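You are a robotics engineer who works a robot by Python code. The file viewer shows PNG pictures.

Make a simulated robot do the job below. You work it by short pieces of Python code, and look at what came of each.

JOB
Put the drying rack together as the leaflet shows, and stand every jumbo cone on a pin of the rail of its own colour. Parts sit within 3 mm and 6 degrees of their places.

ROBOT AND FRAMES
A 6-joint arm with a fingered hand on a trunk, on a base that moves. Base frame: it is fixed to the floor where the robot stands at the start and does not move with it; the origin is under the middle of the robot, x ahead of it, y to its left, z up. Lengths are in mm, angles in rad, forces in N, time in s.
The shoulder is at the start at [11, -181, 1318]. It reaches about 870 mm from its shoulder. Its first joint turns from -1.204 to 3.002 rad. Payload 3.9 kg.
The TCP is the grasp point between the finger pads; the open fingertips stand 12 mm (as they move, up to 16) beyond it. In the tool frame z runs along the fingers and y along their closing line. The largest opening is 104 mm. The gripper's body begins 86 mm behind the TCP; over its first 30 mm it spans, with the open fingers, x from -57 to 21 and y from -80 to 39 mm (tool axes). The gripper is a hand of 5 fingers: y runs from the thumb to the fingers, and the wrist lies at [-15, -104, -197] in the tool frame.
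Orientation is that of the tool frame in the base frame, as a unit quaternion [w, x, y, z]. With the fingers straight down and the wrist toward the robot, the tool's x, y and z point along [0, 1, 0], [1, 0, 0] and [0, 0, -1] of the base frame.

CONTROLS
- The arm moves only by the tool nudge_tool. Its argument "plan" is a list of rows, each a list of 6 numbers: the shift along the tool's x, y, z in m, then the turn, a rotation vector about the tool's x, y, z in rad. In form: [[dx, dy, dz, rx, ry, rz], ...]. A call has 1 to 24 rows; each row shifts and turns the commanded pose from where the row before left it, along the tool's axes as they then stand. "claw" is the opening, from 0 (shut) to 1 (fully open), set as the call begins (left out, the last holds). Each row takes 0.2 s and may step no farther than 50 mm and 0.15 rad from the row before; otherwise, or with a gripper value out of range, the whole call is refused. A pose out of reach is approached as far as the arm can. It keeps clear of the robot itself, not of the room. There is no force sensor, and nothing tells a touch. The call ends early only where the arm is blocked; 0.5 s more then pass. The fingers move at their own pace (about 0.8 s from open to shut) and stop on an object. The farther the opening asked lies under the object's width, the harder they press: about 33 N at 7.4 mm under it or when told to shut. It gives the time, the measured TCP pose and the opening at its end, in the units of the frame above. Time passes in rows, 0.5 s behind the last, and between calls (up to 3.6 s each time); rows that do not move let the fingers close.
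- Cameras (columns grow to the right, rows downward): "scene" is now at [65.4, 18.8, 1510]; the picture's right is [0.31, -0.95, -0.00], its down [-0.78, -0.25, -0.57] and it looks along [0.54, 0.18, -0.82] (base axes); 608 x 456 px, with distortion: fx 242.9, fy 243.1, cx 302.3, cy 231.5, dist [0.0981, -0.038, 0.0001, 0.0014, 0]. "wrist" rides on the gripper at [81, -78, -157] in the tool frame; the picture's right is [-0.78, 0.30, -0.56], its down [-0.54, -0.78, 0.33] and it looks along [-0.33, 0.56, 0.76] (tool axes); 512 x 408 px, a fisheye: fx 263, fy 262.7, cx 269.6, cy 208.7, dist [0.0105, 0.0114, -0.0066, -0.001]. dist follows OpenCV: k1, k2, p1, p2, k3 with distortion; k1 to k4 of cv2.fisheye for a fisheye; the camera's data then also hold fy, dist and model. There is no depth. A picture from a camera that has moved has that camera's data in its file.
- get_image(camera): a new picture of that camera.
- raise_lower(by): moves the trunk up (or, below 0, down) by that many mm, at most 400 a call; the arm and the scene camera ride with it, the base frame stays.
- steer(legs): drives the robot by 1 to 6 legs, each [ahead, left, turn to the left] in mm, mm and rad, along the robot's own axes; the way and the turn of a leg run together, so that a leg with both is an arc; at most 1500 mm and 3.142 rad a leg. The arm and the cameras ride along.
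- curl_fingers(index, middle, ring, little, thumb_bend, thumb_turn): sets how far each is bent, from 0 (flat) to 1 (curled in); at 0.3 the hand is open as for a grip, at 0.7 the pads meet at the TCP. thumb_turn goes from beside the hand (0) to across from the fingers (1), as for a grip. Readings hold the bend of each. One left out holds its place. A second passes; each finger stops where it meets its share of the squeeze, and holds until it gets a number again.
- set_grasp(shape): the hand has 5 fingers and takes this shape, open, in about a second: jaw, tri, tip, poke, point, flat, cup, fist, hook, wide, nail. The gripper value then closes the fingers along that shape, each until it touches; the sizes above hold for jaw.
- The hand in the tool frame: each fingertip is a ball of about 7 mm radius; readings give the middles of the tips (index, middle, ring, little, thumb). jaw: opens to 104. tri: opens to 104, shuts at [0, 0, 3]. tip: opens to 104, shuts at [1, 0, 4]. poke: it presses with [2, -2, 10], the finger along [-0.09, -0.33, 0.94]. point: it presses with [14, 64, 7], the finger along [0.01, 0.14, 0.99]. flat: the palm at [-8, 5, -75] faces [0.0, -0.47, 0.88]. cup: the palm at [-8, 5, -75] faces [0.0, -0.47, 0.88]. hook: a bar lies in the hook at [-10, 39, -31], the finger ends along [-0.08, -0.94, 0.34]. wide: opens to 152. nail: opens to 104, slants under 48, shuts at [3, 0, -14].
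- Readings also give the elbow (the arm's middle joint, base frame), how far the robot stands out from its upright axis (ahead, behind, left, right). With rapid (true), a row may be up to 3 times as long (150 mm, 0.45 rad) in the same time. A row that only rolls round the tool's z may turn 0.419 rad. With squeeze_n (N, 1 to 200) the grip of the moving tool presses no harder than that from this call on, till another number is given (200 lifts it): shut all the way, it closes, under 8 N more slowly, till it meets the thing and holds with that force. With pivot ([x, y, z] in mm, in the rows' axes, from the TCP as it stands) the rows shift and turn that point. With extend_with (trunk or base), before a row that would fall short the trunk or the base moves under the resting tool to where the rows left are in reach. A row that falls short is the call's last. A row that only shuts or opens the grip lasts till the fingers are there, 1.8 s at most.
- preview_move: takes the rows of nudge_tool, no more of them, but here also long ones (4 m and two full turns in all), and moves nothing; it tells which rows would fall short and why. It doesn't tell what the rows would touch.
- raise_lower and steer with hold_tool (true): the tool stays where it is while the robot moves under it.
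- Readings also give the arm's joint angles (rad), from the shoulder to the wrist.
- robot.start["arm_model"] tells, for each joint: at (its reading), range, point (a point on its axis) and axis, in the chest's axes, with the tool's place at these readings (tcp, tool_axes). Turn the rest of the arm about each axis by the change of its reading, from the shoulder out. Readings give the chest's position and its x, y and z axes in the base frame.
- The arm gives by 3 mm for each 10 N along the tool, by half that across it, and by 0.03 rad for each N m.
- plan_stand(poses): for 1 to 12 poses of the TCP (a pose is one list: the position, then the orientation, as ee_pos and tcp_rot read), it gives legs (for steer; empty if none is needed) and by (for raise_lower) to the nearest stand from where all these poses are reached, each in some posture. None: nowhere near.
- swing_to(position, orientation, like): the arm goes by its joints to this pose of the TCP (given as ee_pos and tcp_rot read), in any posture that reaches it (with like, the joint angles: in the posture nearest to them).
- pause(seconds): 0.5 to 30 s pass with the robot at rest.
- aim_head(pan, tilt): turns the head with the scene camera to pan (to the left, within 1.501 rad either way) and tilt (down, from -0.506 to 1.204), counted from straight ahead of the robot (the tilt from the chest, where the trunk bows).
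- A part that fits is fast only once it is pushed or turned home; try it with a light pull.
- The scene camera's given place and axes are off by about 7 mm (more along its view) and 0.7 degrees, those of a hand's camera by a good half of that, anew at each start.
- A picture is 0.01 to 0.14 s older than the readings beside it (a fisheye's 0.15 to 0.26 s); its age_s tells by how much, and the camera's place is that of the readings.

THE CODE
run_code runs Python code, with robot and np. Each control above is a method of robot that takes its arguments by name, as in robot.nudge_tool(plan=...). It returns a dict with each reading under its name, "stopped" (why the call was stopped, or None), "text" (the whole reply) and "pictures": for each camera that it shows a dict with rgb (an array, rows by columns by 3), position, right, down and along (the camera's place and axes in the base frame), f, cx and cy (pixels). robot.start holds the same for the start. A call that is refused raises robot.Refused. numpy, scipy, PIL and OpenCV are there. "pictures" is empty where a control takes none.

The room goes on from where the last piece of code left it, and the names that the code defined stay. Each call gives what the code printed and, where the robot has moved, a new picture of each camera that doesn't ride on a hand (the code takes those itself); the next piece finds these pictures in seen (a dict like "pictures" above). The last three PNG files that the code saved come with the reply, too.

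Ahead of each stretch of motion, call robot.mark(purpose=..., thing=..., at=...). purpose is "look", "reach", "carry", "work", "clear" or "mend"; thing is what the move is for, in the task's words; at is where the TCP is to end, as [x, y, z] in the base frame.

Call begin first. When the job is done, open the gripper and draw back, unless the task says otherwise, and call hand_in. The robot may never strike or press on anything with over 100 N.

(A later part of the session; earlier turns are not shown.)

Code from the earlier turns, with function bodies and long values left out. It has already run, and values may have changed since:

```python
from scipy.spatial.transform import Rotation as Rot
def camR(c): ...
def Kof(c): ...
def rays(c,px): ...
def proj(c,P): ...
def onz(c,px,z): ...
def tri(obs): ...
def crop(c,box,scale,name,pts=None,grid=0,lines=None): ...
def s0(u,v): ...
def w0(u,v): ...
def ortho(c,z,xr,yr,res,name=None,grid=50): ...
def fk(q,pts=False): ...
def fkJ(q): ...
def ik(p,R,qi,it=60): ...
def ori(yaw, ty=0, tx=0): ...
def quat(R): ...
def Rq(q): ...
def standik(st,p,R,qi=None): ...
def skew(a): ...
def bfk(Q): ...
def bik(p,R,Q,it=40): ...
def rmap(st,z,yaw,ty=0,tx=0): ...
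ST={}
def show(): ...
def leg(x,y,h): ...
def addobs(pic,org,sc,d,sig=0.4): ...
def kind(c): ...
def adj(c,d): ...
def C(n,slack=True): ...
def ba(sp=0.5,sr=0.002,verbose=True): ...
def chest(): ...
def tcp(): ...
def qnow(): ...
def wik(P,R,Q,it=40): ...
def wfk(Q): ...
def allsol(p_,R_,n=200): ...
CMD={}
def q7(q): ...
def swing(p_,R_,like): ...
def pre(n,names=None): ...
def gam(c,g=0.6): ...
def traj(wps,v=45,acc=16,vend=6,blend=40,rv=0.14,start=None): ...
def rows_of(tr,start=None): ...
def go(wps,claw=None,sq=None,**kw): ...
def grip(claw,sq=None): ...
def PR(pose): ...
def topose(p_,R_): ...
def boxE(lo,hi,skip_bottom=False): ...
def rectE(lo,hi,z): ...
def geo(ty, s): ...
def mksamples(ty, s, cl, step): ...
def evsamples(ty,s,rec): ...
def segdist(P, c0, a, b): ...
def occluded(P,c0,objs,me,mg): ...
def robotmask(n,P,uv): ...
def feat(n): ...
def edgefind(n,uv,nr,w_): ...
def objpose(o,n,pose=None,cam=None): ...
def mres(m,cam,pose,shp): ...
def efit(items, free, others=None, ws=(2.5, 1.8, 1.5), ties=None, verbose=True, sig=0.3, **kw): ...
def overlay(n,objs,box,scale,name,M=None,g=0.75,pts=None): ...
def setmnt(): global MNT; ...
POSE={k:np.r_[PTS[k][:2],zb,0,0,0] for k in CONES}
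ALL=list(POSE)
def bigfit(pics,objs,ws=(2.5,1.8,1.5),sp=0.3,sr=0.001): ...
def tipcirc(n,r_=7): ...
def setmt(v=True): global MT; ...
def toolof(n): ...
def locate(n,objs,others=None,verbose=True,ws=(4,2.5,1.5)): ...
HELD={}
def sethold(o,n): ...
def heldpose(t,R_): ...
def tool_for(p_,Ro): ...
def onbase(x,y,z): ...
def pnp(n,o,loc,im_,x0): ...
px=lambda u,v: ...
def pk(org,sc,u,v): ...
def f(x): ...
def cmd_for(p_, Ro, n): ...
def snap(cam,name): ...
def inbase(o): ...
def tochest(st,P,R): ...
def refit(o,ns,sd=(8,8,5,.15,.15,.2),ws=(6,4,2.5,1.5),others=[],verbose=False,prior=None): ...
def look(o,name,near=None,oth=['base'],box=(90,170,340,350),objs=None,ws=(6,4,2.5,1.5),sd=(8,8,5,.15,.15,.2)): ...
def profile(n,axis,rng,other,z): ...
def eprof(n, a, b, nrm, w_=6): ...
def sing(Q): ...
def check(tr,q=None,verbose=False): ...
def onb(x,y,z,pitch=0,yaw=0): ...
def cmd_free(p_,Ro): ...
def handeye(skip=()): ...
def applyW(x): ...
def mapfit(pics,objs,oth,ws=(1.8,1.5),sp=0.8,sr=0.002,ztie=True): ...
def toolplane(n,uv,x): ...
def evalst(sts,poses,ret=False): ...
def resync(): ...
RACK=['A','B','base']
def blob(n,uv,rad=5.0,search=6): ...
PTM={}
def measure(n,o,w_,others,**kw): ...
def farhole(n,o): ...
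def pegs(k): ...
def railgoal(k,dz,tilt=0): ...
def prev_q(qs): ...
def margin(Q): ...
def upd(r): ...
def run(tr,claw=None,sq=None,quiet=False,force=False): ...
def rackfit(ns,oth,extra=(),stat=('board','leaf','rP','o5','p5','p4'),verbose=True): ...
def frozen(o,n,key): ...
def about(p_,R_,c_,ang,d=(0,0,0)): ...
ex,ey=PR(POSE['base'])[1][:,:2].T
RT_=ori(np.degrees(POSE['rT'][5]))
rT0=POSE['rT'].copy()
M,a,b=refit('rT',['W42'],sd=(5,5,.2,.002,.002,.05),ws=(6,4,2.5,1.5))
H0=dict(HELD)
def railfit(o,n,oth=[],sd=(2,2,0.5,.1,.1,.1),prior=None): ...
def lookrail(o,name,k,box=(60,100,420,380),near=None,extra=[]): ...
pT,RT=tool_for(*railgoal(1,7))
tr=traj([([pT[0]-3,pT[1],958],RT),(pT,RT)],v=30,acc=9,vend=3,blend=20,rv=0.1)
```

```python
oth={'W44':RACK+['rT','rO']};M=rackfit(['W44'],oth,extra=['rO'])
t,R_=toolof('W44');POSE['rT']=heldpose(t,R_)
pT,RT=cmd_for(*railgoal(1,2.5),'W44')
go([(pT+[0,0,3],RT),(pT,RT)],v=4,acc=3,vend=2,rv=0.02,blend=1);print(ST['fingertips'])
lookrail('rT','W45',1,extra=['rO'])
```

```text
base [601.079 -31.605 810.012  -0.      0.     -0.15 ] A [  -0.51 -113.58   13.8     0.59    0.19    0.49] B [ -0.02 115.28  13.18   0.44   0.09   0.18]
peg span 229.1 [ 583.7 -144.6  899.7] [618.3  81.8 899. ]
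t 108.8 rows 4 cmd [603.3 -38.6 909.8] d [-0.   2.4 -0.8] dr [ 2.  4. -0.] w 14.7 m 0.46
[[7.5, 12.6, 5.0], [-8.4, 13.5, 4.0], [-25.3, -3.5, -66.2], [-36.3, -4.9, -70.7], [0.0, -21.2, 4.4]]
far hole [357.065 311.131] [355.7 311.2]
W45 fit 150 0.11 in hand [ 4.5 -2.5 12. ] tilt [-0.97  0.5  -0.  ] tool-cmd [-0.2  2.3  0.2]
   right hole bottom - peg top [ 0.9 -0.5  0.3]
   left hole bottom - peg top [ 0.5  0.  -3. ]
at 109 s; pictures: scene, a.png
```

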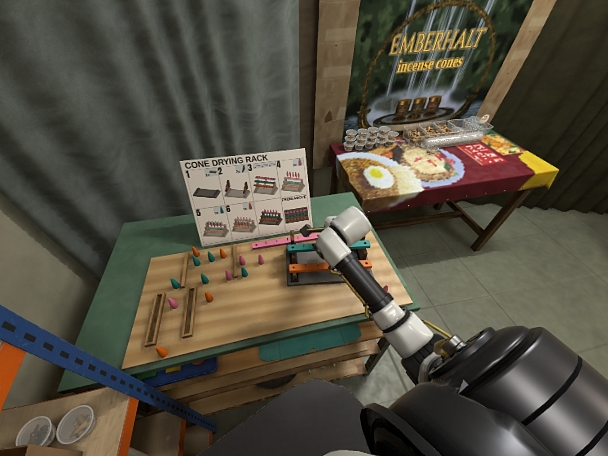

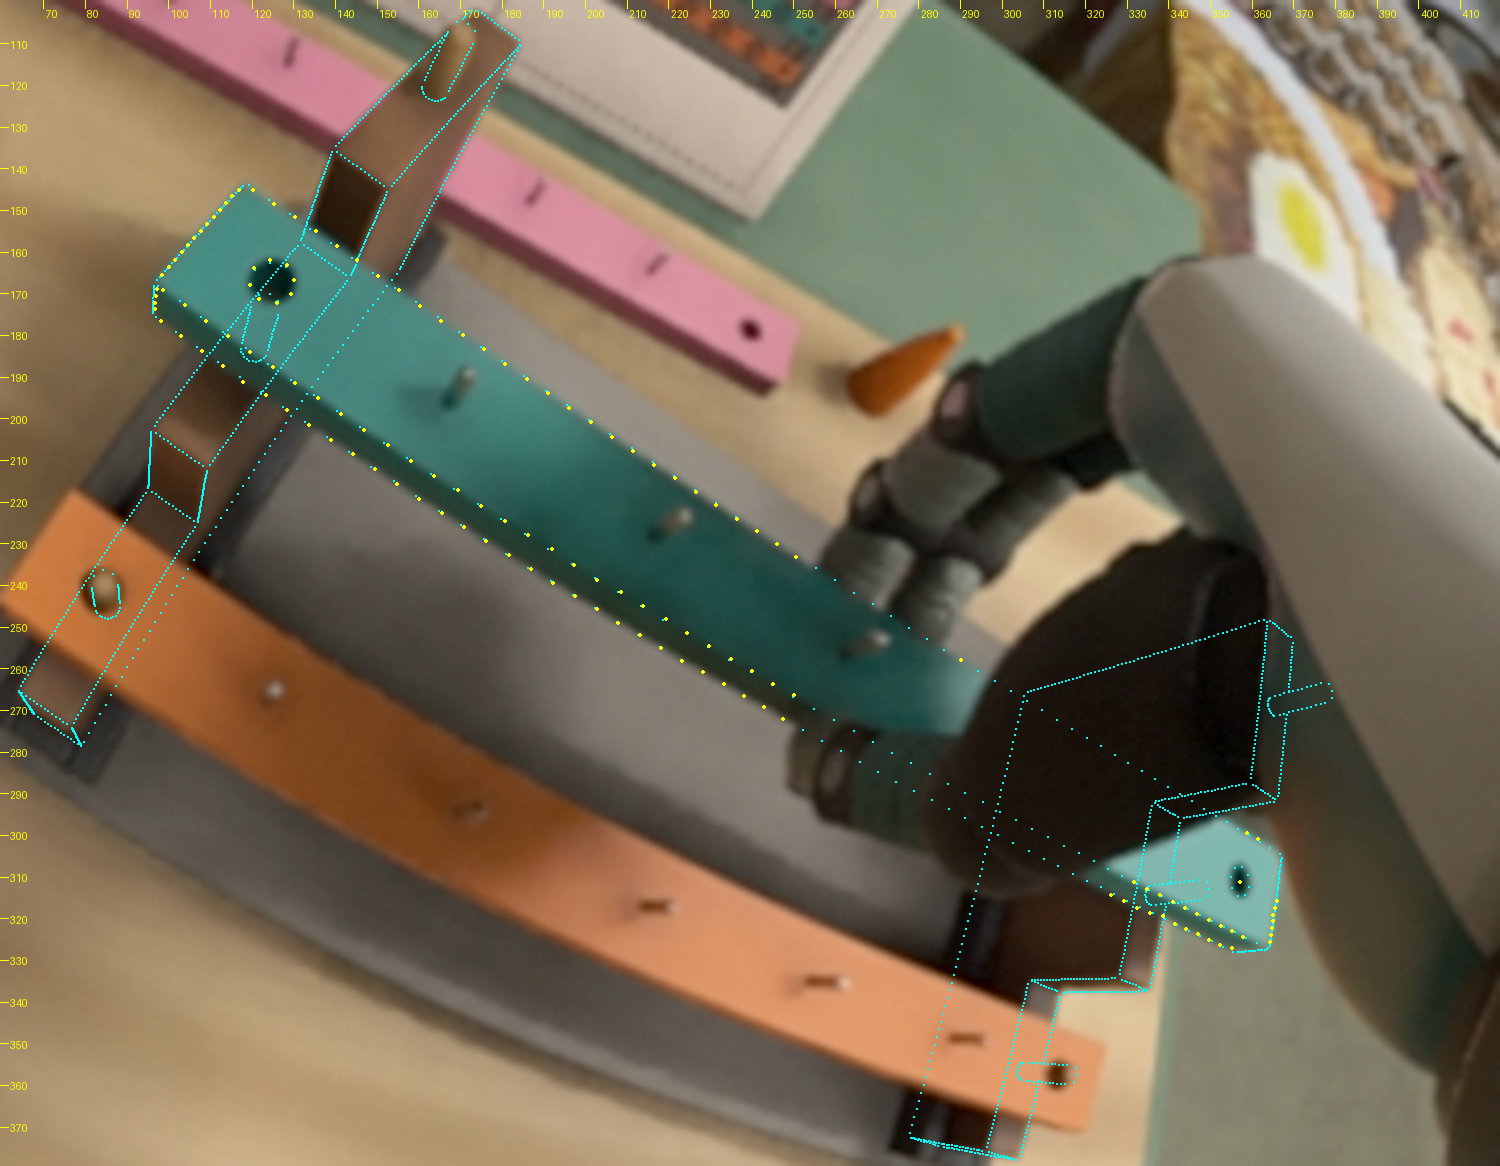

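```python
cL=pegs(1)[1];p0_,R0_=CMD['p'].copy(),CMD['R'].copy()
tr=[about(p0_,R0_,cL,-a/230,dy*ey+[0,0,dz]) for a,dy,dz in((1,0.3,0),(2,0.6,-0.5),(2,0.6,-2),(1.7,0.5,-4),(1.5,0.5,-6),(1.5,0.5,-8))]
run(tr);print(ST['fingertips'])
lookrail('rT','W46',1,extra=['rO'])
```

```text
t 110.3 rows 6 cmd [602.6 -38.  901.8] d [-0.3  0.7 -1.4] dr [ 2.  4. -2.] w 14.7 m 0.44
[[7.5, 12.6, 5.0], [-8.4, 13.5, 4.0], [-25.3, -3.5, -66.2], [-36.3, -4.9, -70.7], [0.0, -21.2, 4.4]]
far hole [355.91  310.071] [357.  311.1]
W46 fit 153 0.17 in hand [ 4.6 -2.3 11.9] tilt [ 0.08  0.6  -0.21] tool-cmd [-0.1  2.6  0.7]
   right hole bottom - peg top [-0.1  0.5 -9.4]
   left hole bottom - peg top [ 0.4  1.  -8.4]
at 110 s; pictures: scene, a.png
```

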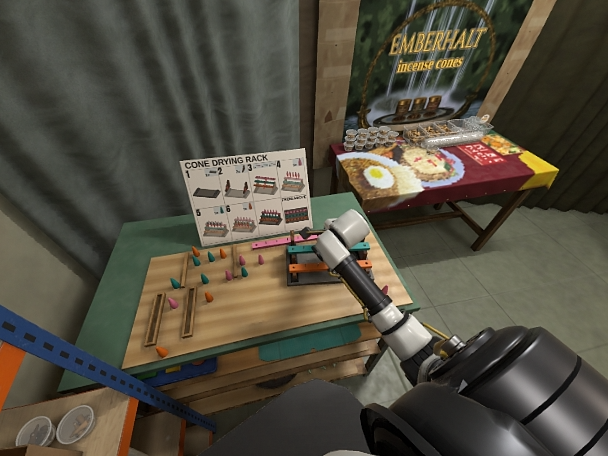

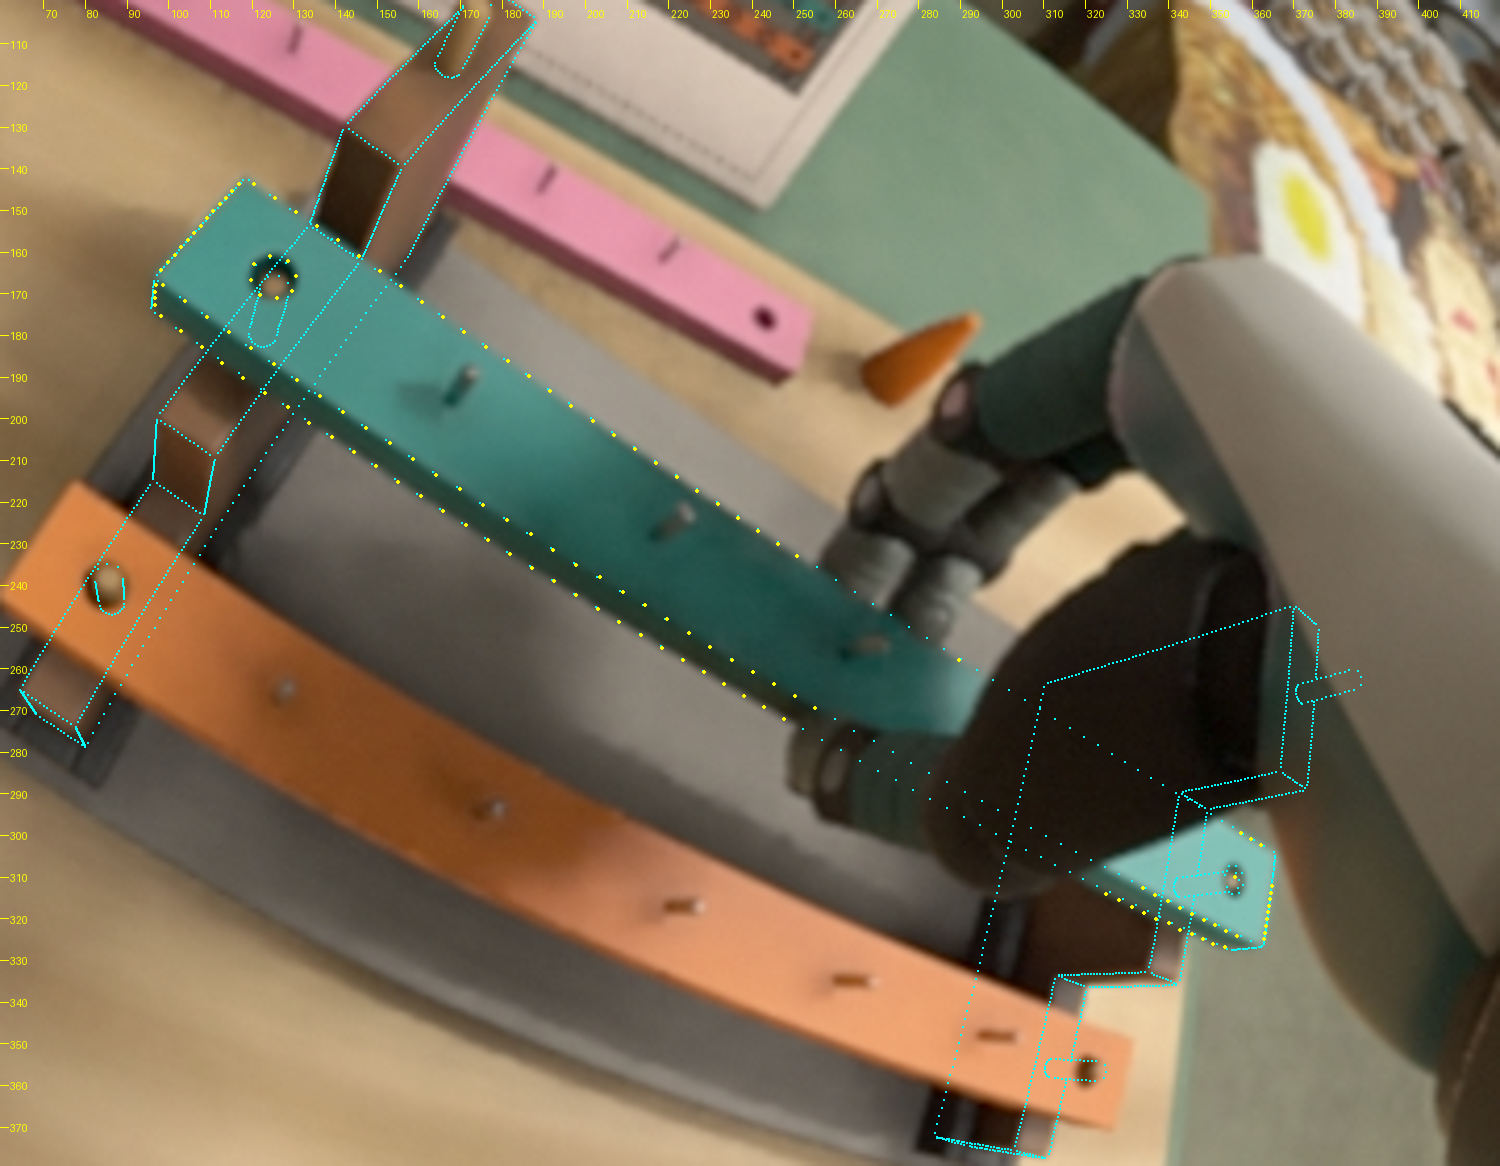

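```python
robot.mark(purpose='work',thing='teal rail',at=[float(v) for v in CMD['p']-[0,0,7]])
go([(CMD['p']-0.4*ey-[0,0,9],None)],v=3.5,acc=2.5,vend=1.5)
robot.mark(purpose='clear',thing='teal rail',at=[float(v) for v in CMD['p']+[0,0,60]])
grip(0.335)
W47=snap('wrist','W47');locate('W47',['board','leaf','rP','o5','p4','rO']+RACK,others=RACK+['rO','rT'],verbose=False);print(toolof('W47')[0]-CMD['p'])
POSE['rT']=topose(*railgoal(1,-15.8));M,a,b=refit('rT',['W47'],sd=(1,1,1,.005,.02,.01),ws=(3,1.5),others=RACK);print(a,b,POSE['rT'],inbase('rT'))
overlay('W47',['rT','A','B'],(60,100,420,380),4.1,'b.png',M)
robot.mark(purpose='reach',thing='pink rail',at=[731,46,822])
RP_=ori(np.degrees(POSE['rP'][5]),5)
tr=traj([(CMD['p']+[0,0,45],None),([728,36,945],RP_),([731,43,862],RP_)],v=35,acc=14,vend=5,blend=25);print(check(tr),[p_.round() for p_,_ in tr])
run(tr)
W48=snap('wrist','W48');S48=snap('scene','S48')
locate('W48',['board','leaf','rP','o5','p4','p3','t5','B','base'],others=RACK+['rO','rT']);print(toolof('W48')[0]-CMD['p'])
overlay('W48',['rP','B','base'],(40,100,400,400),4.1,'a.png');crop(gam(S48,.75),(250,190,370,300),10,'c.png')
```

```text
t 111.2 rows 4 cmd [602.6 -38.4 892.8] d [-1.   0.9  4.9] dr [ 5.  1. -1.] w 14.8 m 0.43
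t 112.6 w 35.4 tips [[8.7, 24.2, 4.2], [-8.7, 24.7, 4.0], [-25.1, -5.5, -56.8], [-36.7, -8.3, -62.3], [-0.4, -26.2, 3.1]] d [-0.5  2.5 -0.8]
[-0.768  3.379 -0.785]
peg span 229.1 [ 583.7 -144.6  899.7] [618.3  81.8 899. ]
148 0.12 [600.772 -30.423 885.105  -0.001   0.021  -0.159] [-0.48  1.12 75.09 -0.25  1.16 -0.54]
{'margin': 0.43, 'err': 0.0, 'step': 0.12, 'elbowz': 1006, 'sing': 76, 'q': array([ 0.51,  0.23,  1.21,  0.11, -1.07,  0.31])} [array([603., -38., 905.]), array([605., -37., 928.]), array([623., -26., 939.]), array([649., -11., 941.]), array([676.,   5., 942.]), array([703.,  21., 944.]), array([724.,  34., 938.]), array([729.,  39., 912.]), array([730.,  41., 883.]), array([731.,  43., 866.]), array([731.,  43., 862.])]
t 116.0 rows 11 cmd [731.  43. 862.] d [ 1.2 -1.1 -1.4] dr [-1. -0. -4.] w 34.8 m 0.43
('slk', 'W48') [-1.8 -0.6  0.2 -1.7 -2.7  0.4] +- [0.1 0.1 0.1 0.6 0.4 0.3]
W48 610 med 0.21; 
[ 0.853  1.877 -1.934]
at 116 s; pictures: scene, b.png, a.png, c.png
```

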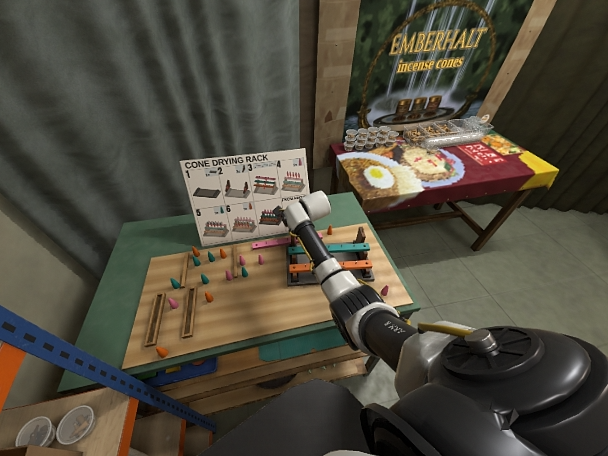

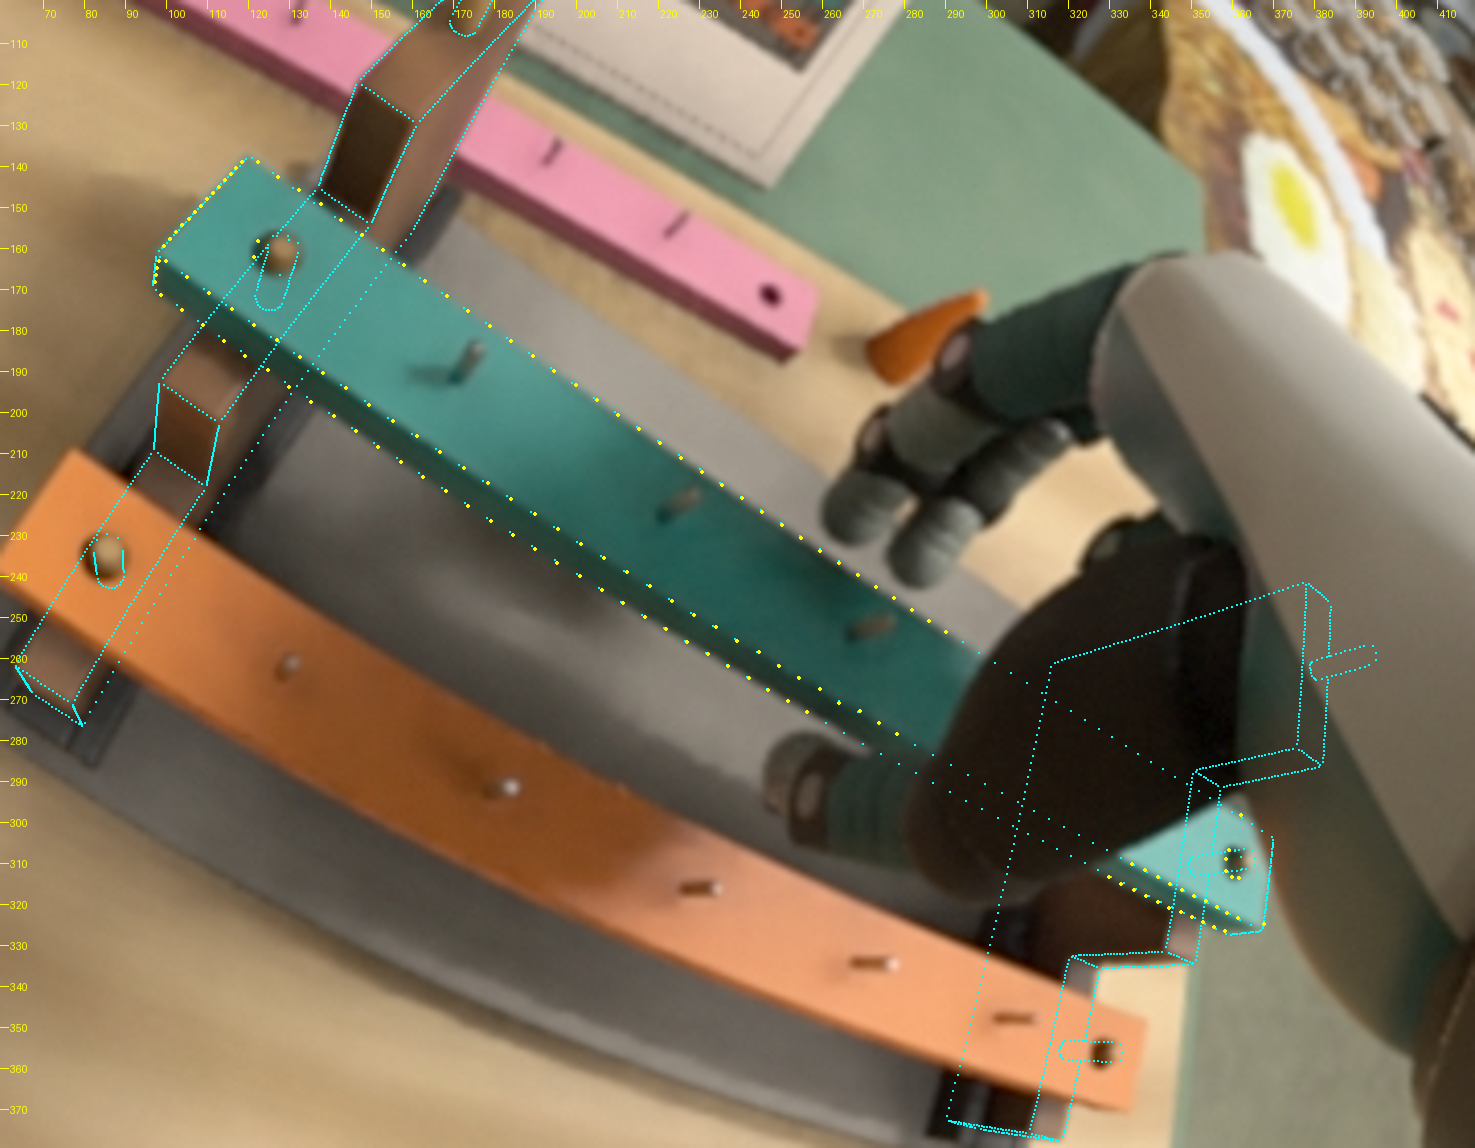

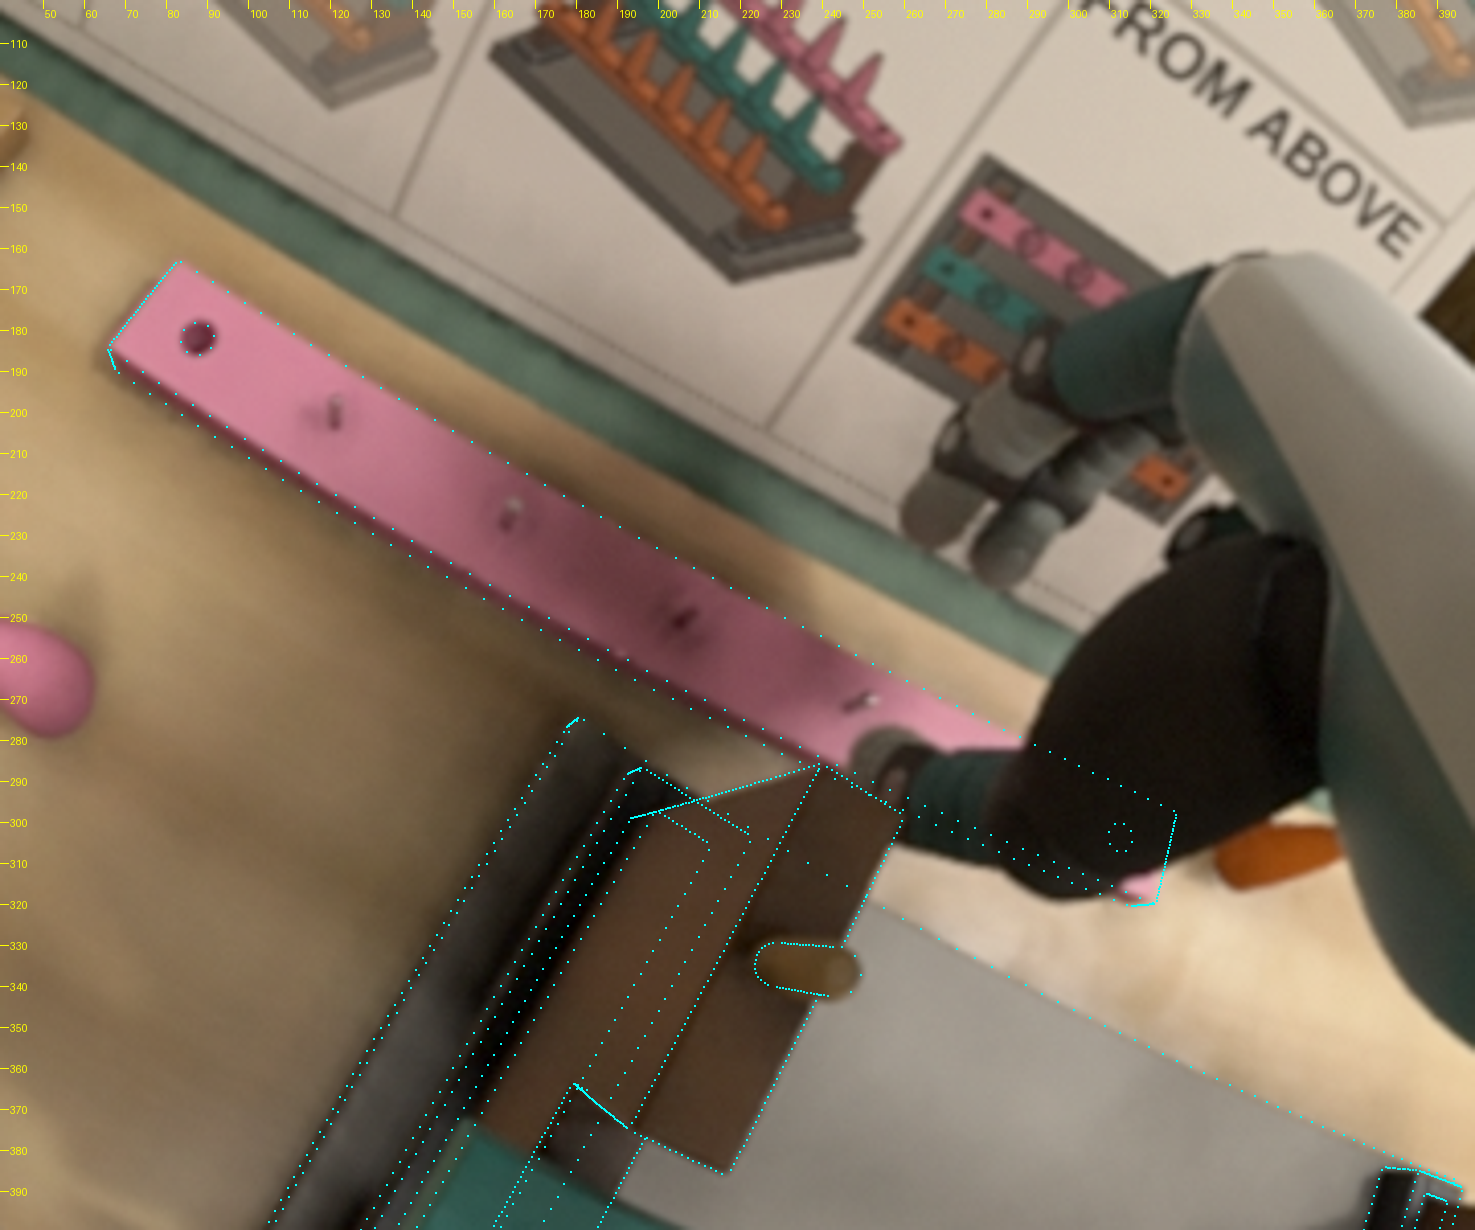

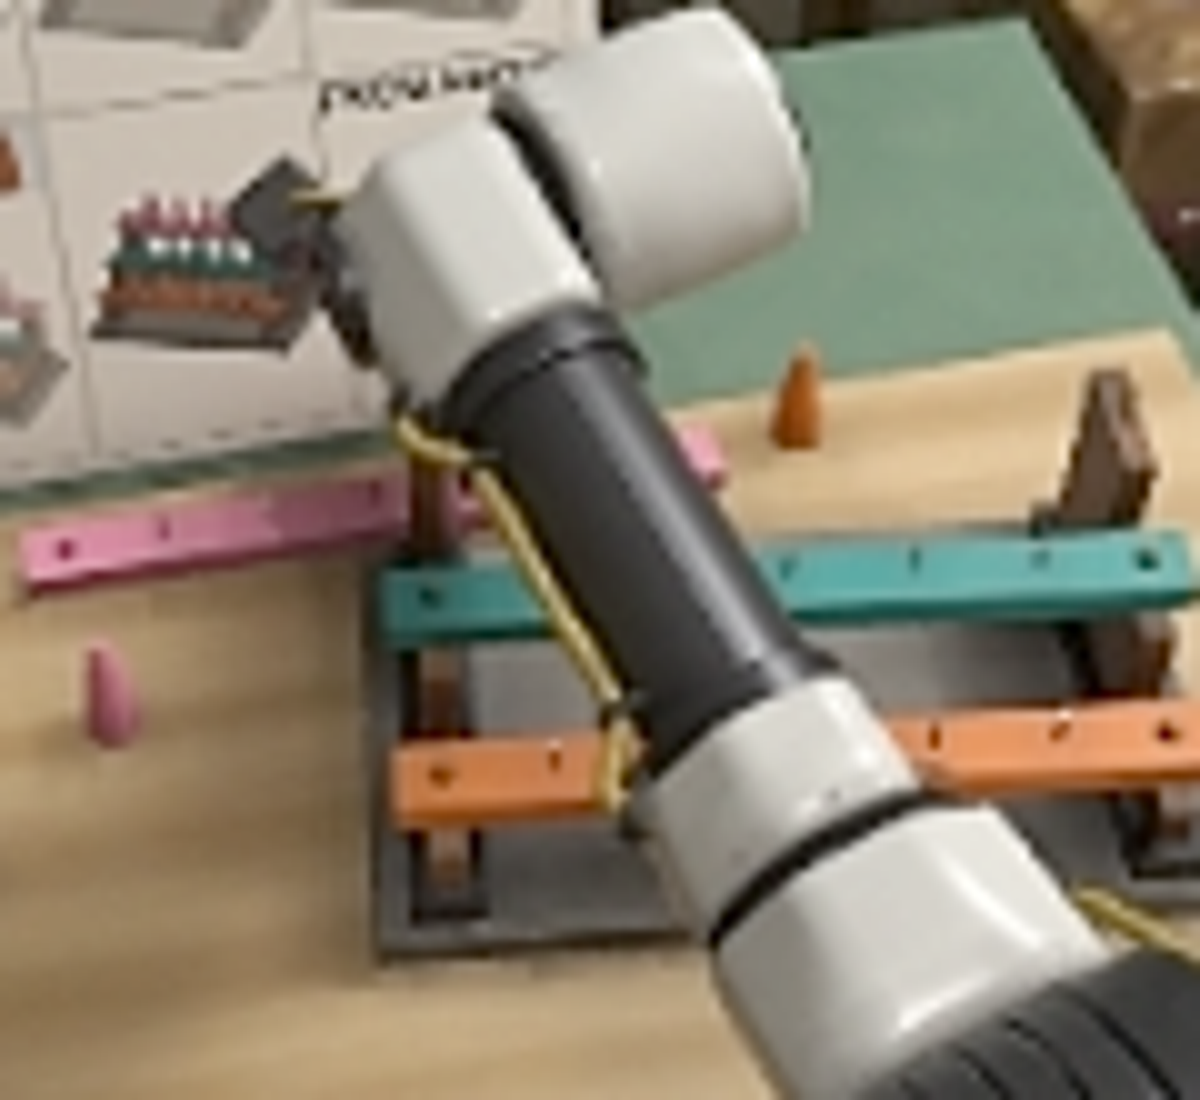

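View /tmp

```text
4.0K	/tmp
```

```python
import inspect
import os;print(os.getcwd())
c=snap('wrist','W49');M=locate('W49',['board','leaf','rP','p4','p3','t5','p2','rO','rT']+RACK,others=ALL,verbose=False)
t,R_=toolof('W49');print('tool-cmd',(t-CMD['p']).round(1),np.degrees(Rot.from_matrix(R_@CMD['R'].T).as_rotvec()).round(2))
print('rail in tool',((PR(POSE['rP'])[0]-t)@R_).round(1))
overlay('W49',['rP','B','base','o5'],(0,0,512,408),2.5,'a.png',M)
s=snap('scene','S49');crop(s,(0,0,608,456),2,'b.png')
print(ST['fingertips'])
```

```text
/workdir/runs/start0
tool-cmd [ 0.9  1.8 -1.9] [ 0.1   0.2  -0.08]
rail in tool [33.8 -4.8 53.2]
[[8.7, 24.2, 4.2], [-8.7, 24.7, 4.0], [-26.0, -7.0, -54.4], [-36.7, -8.3, -62.3], [1.1, -24.4, 2.7]]
at 116 s; pictures: a.png, b.png
```

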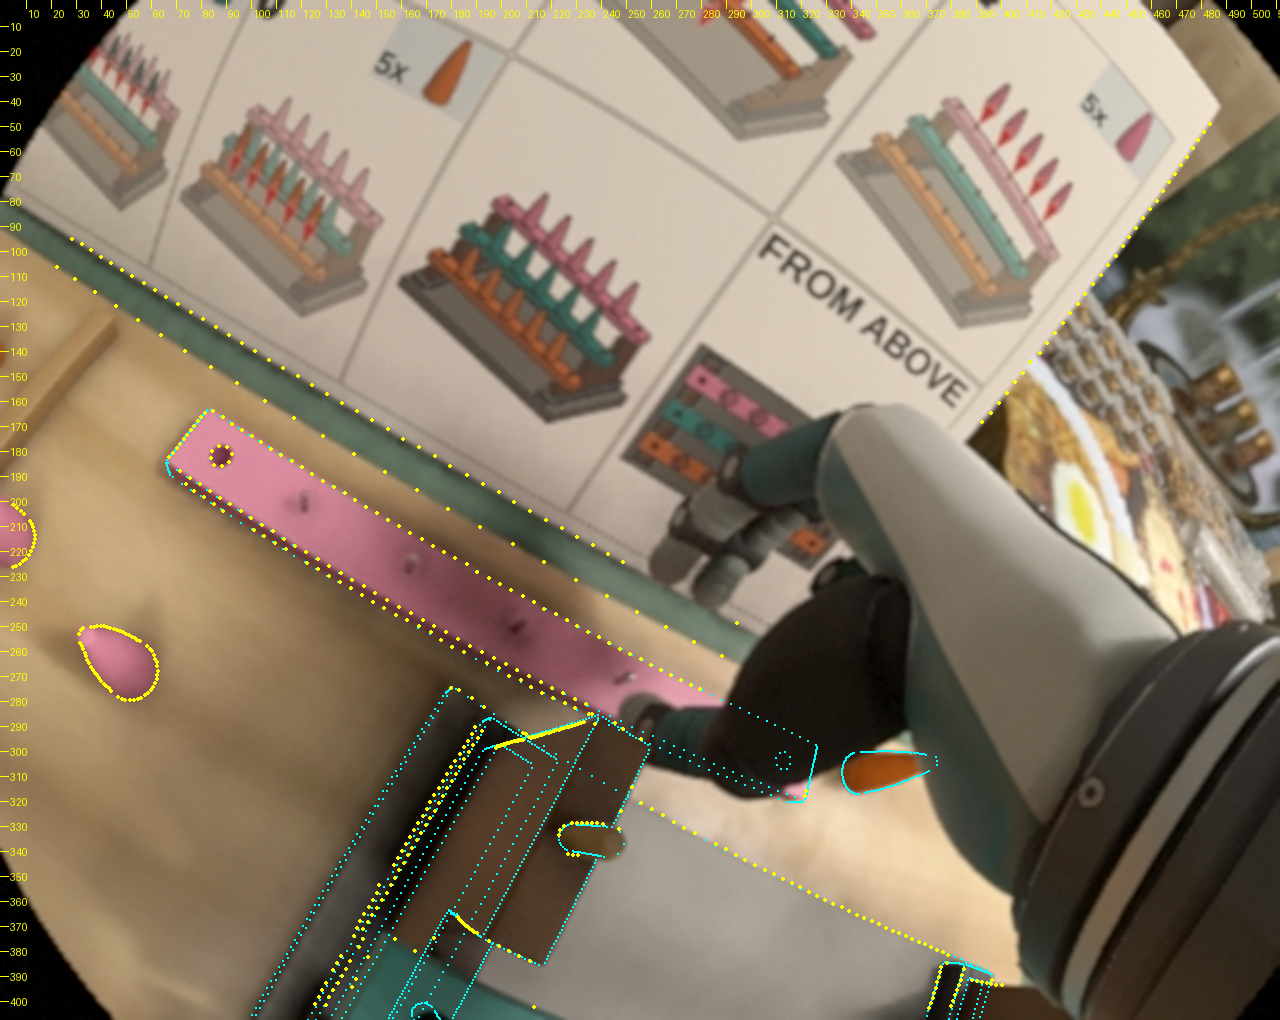

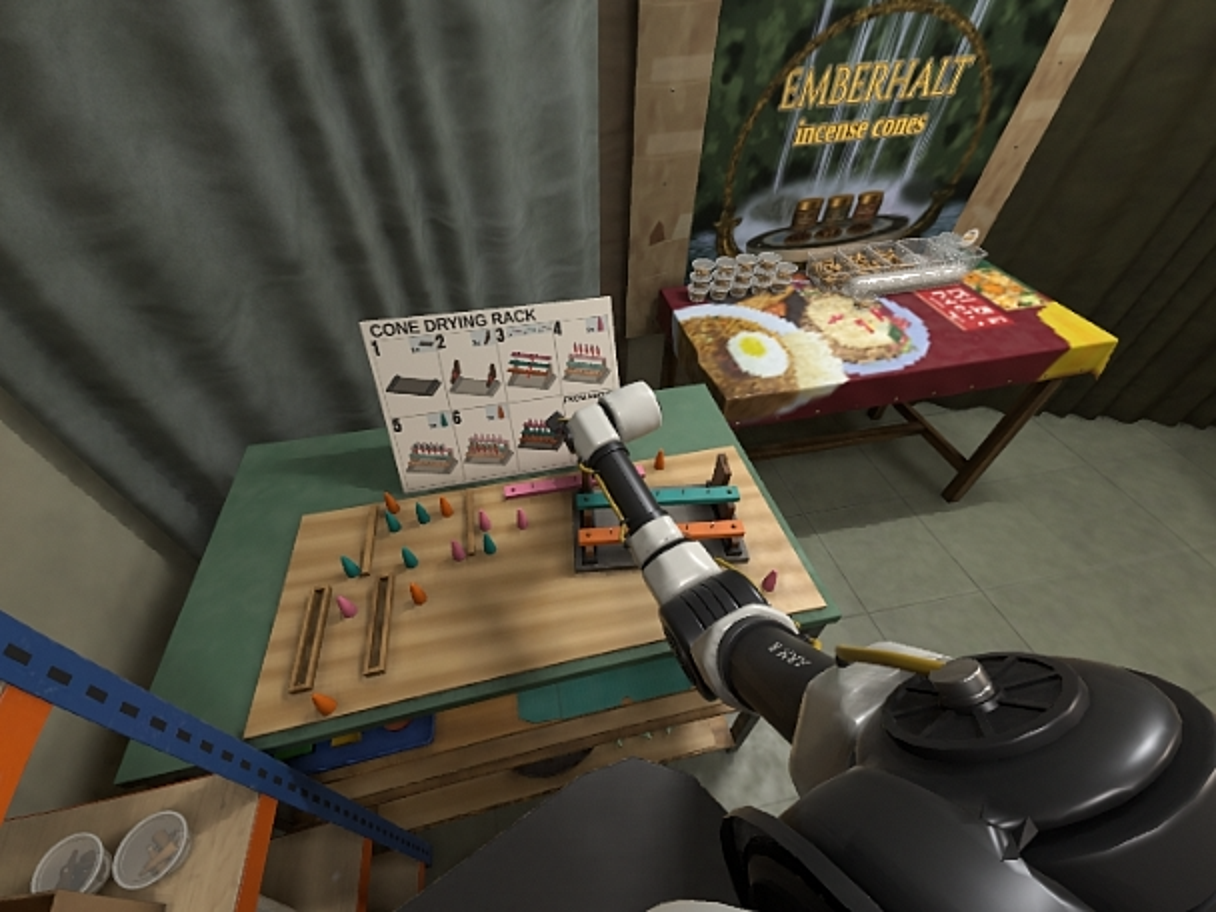

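```python
robot.mark(purpose='reach',thing='pink rail',at=[730,44,823])
go([([729.8,43.3,823.3],None)],v=16,acc=8,vend=4)
c=snap('wrist','W50');M=locate('W50',['board','leaf','rP','p4','p3','rO','rT']+RACK,others=ALL,verbose=False)
t,R_=toolof('W50');print('tool',t.round(1),'tool-cmd',(t-CMD['p']).round(1),np.degrees(Rot.from_matrix(R_@CMD['R'].T).as_rotvec()).round(2))
print('rail in tool',((PR(POSE['rP'])[0]-t)@R_).round(1),ST['fingertips'])
overlay('W50',['rP','B','base','o5'],(0,100,400,408),3.5,'a.png',M)
```

```text
t 117.1 rows 4 cmd [729.8  43.3 823.3] d [-0.4  0.1 -0.9] dr [-1.  2. -2.] w 34.8 m 0.41
tool [729.7  45.3 824. ] tool-cmd [-0.1  2.   0.7] [ 0.05  0.28 -0.11]
rail in tool [36.5 -2.7 17.2] [[8.7, 24.2, 4.2], [-8.7, 24.7, 4.0], [-26.0, -7.0, -54.4], [-36.7, -8.3, -62.3], [1.1, -24.4, 2.7]]
at 117 s; pictures: scene, a.png
```

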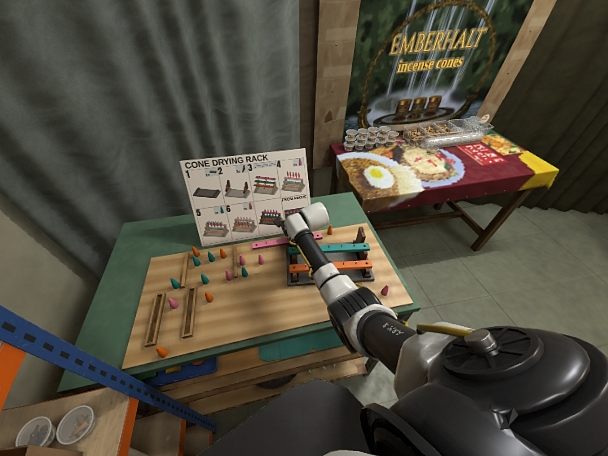

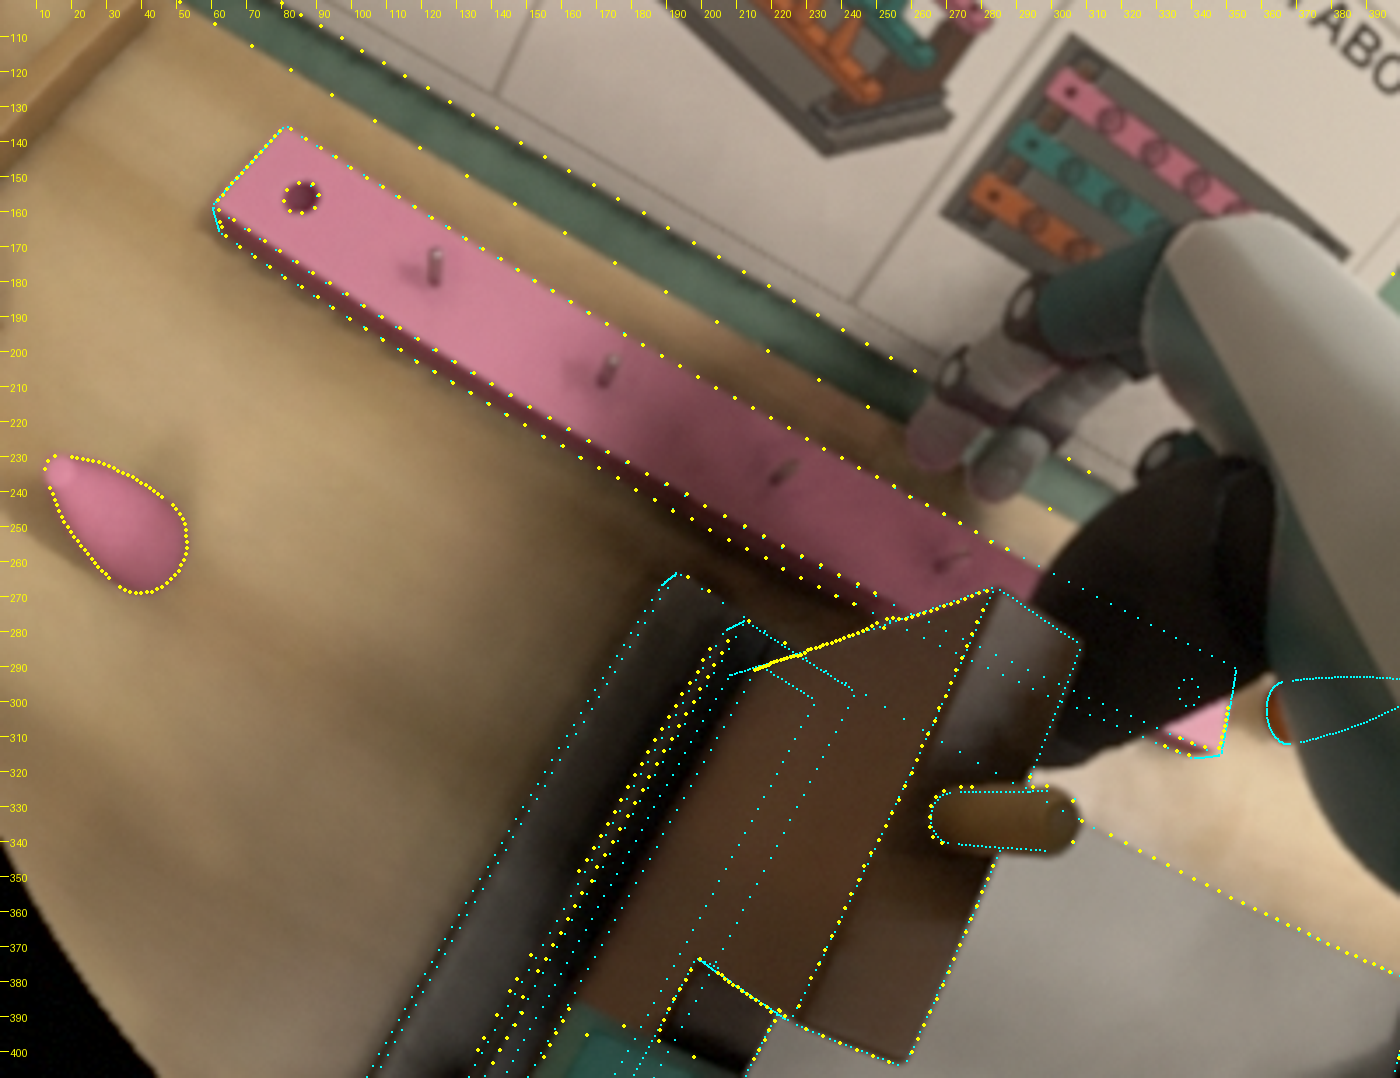

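```python
go([([729.5,43.3,820.8],None)],v=5,acc=5,vend=3)
grip(0,sq=12)
c=snap('wrist','W51');M=locate('W51',['board','leaf','p4','p3','rO','rT']+RACK,others=ALL,verbose=False)
t,R_=toolof('W51');print('tool',t.round(1),'tool-cmd',(t-CMD['p']).round(1),np.degrees(Rot.from_matrix(R_@CMD['R'].T).as_rotvec()).round(2))
M,a,b=refit('rP',['W51'],sd=(5,5,.2,.002,.002,.05),others=RACK);print(a,b,POSE['rP'].round(3))
sethold('rP','W51');H0=dict(HELD);print(HELD['p'].round(1),np.degrees(Rot.from_matrix(HELD['R']).as_rotvec()).round(1))
overlay('W51',['rP','B','base','o5'],(0,100,400,408),3.5,'a.png',M)
```

```text
t 117.6 rows 1 cmd [729.5  43.3 820.8] d [0.6 1.  1.5] dr [-1. -0. -4.] w 34.8 m 0.41
t 118.7 w 18.2 tips [[9.2, 14.5, 5.1], [-9.3, 15.6, 4.3], [-25.3, -6.1, -56.0], [-36.2, -7.8, -63.0], [-0.9, -19.3, 2.7]] d [0.4 1.2 1.3]
tool [729.9  45.9 822. ] tool-cmd [0.4 2.6 1.2] [ 0.01 -0.   -0.11]
146 0.17 [729.363  83.166 809.861   0.001   0.     -0.01 ]
[36.1 -1.4 15.4] [125.5 124.    5.5]
at 119 s; pictures: scene, a.png
```

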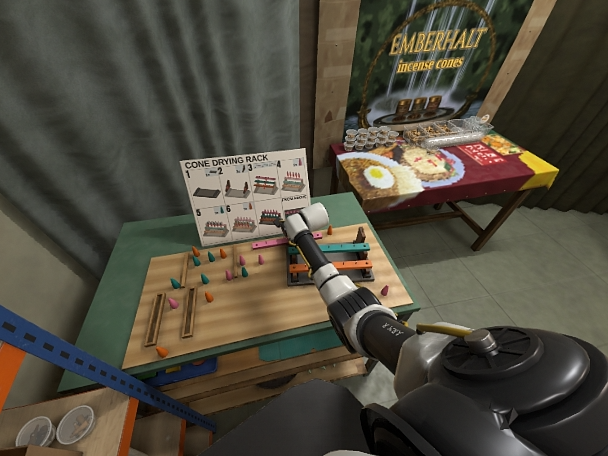

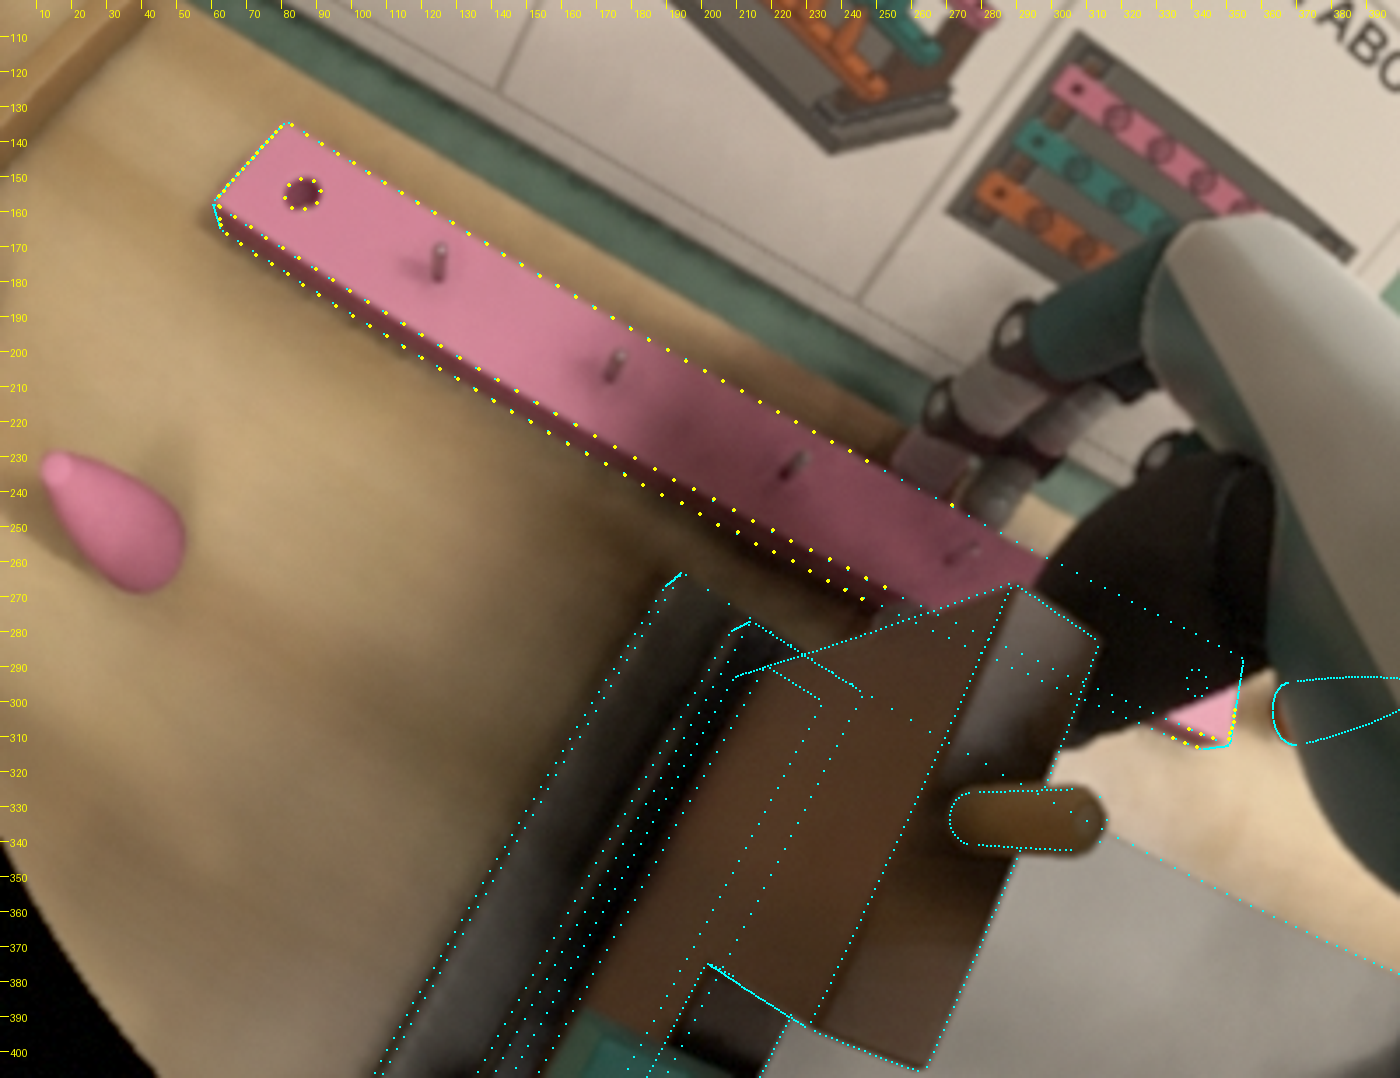

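```python
robot.mark(purpose='carry',thing='pink rail',at=[641,-74,926])
go([([729.5,43.3,862],None)],v=14,acc=6,vend=8)
def railpose(o,n,near,oth,sd=(2,2,0.3,.15,.05,.1)):
    snap('wrist',n);POSE[o]=heldpose(*toolof(n));locate(n,near,others=oth+[o],verbose=False)
    POSE[o]=heldpose(*toolof(n))
    M,a,b=refit(o,[n],sd=(4,4,4,.15,.05,.1),ws=(10,6,4,2.5,1.5),others=oth);sethold(o,n)
    print(n,a,b,POSE[o][:3].round(1),np.degrees(POSE[o][3:]).round(2),'in hand',HELD['p'].round(1),'rel',np.degrees(Rot.from_matrix(H0['R'].T@HELD['R']).as_rotvec()).round(2),'tool-cmd',(toolof(n)[0]-CMD['p']).round(1),ST['fingertips'])
    return M
M=railpose('rP','W52',['board','leaf','p4','p3','rO','rT']+RACK,RACK)
overlay('W52',['rP','B','base','o5'],(0,100,400,408),3.5,'a.png',M)
```

```text
t 120.2 rows 5 cmd [729.5  43.3 862. ] d [ 0.3  0.3 -1.1] dr [-1. -0. -4.] w 17.7 m 0.41
W52 139 0.09 [728.9  81.3 844.9] [-2.89  1.35 -0.09] in hand [34.6 -1.2 16.7] rel [-2.9   1.2   0.49] tool-cmd [-0.2  2.  -3.4] [[10.2, 15.3, 3.6], [-9.5, 16.0, 2.9], [-25.1, -5.1, -64.9], [-37.8, -6.1, -70.8], [-0.4, -18.6, 2.6]]
at 120 s; pictures: scene, a.png
```

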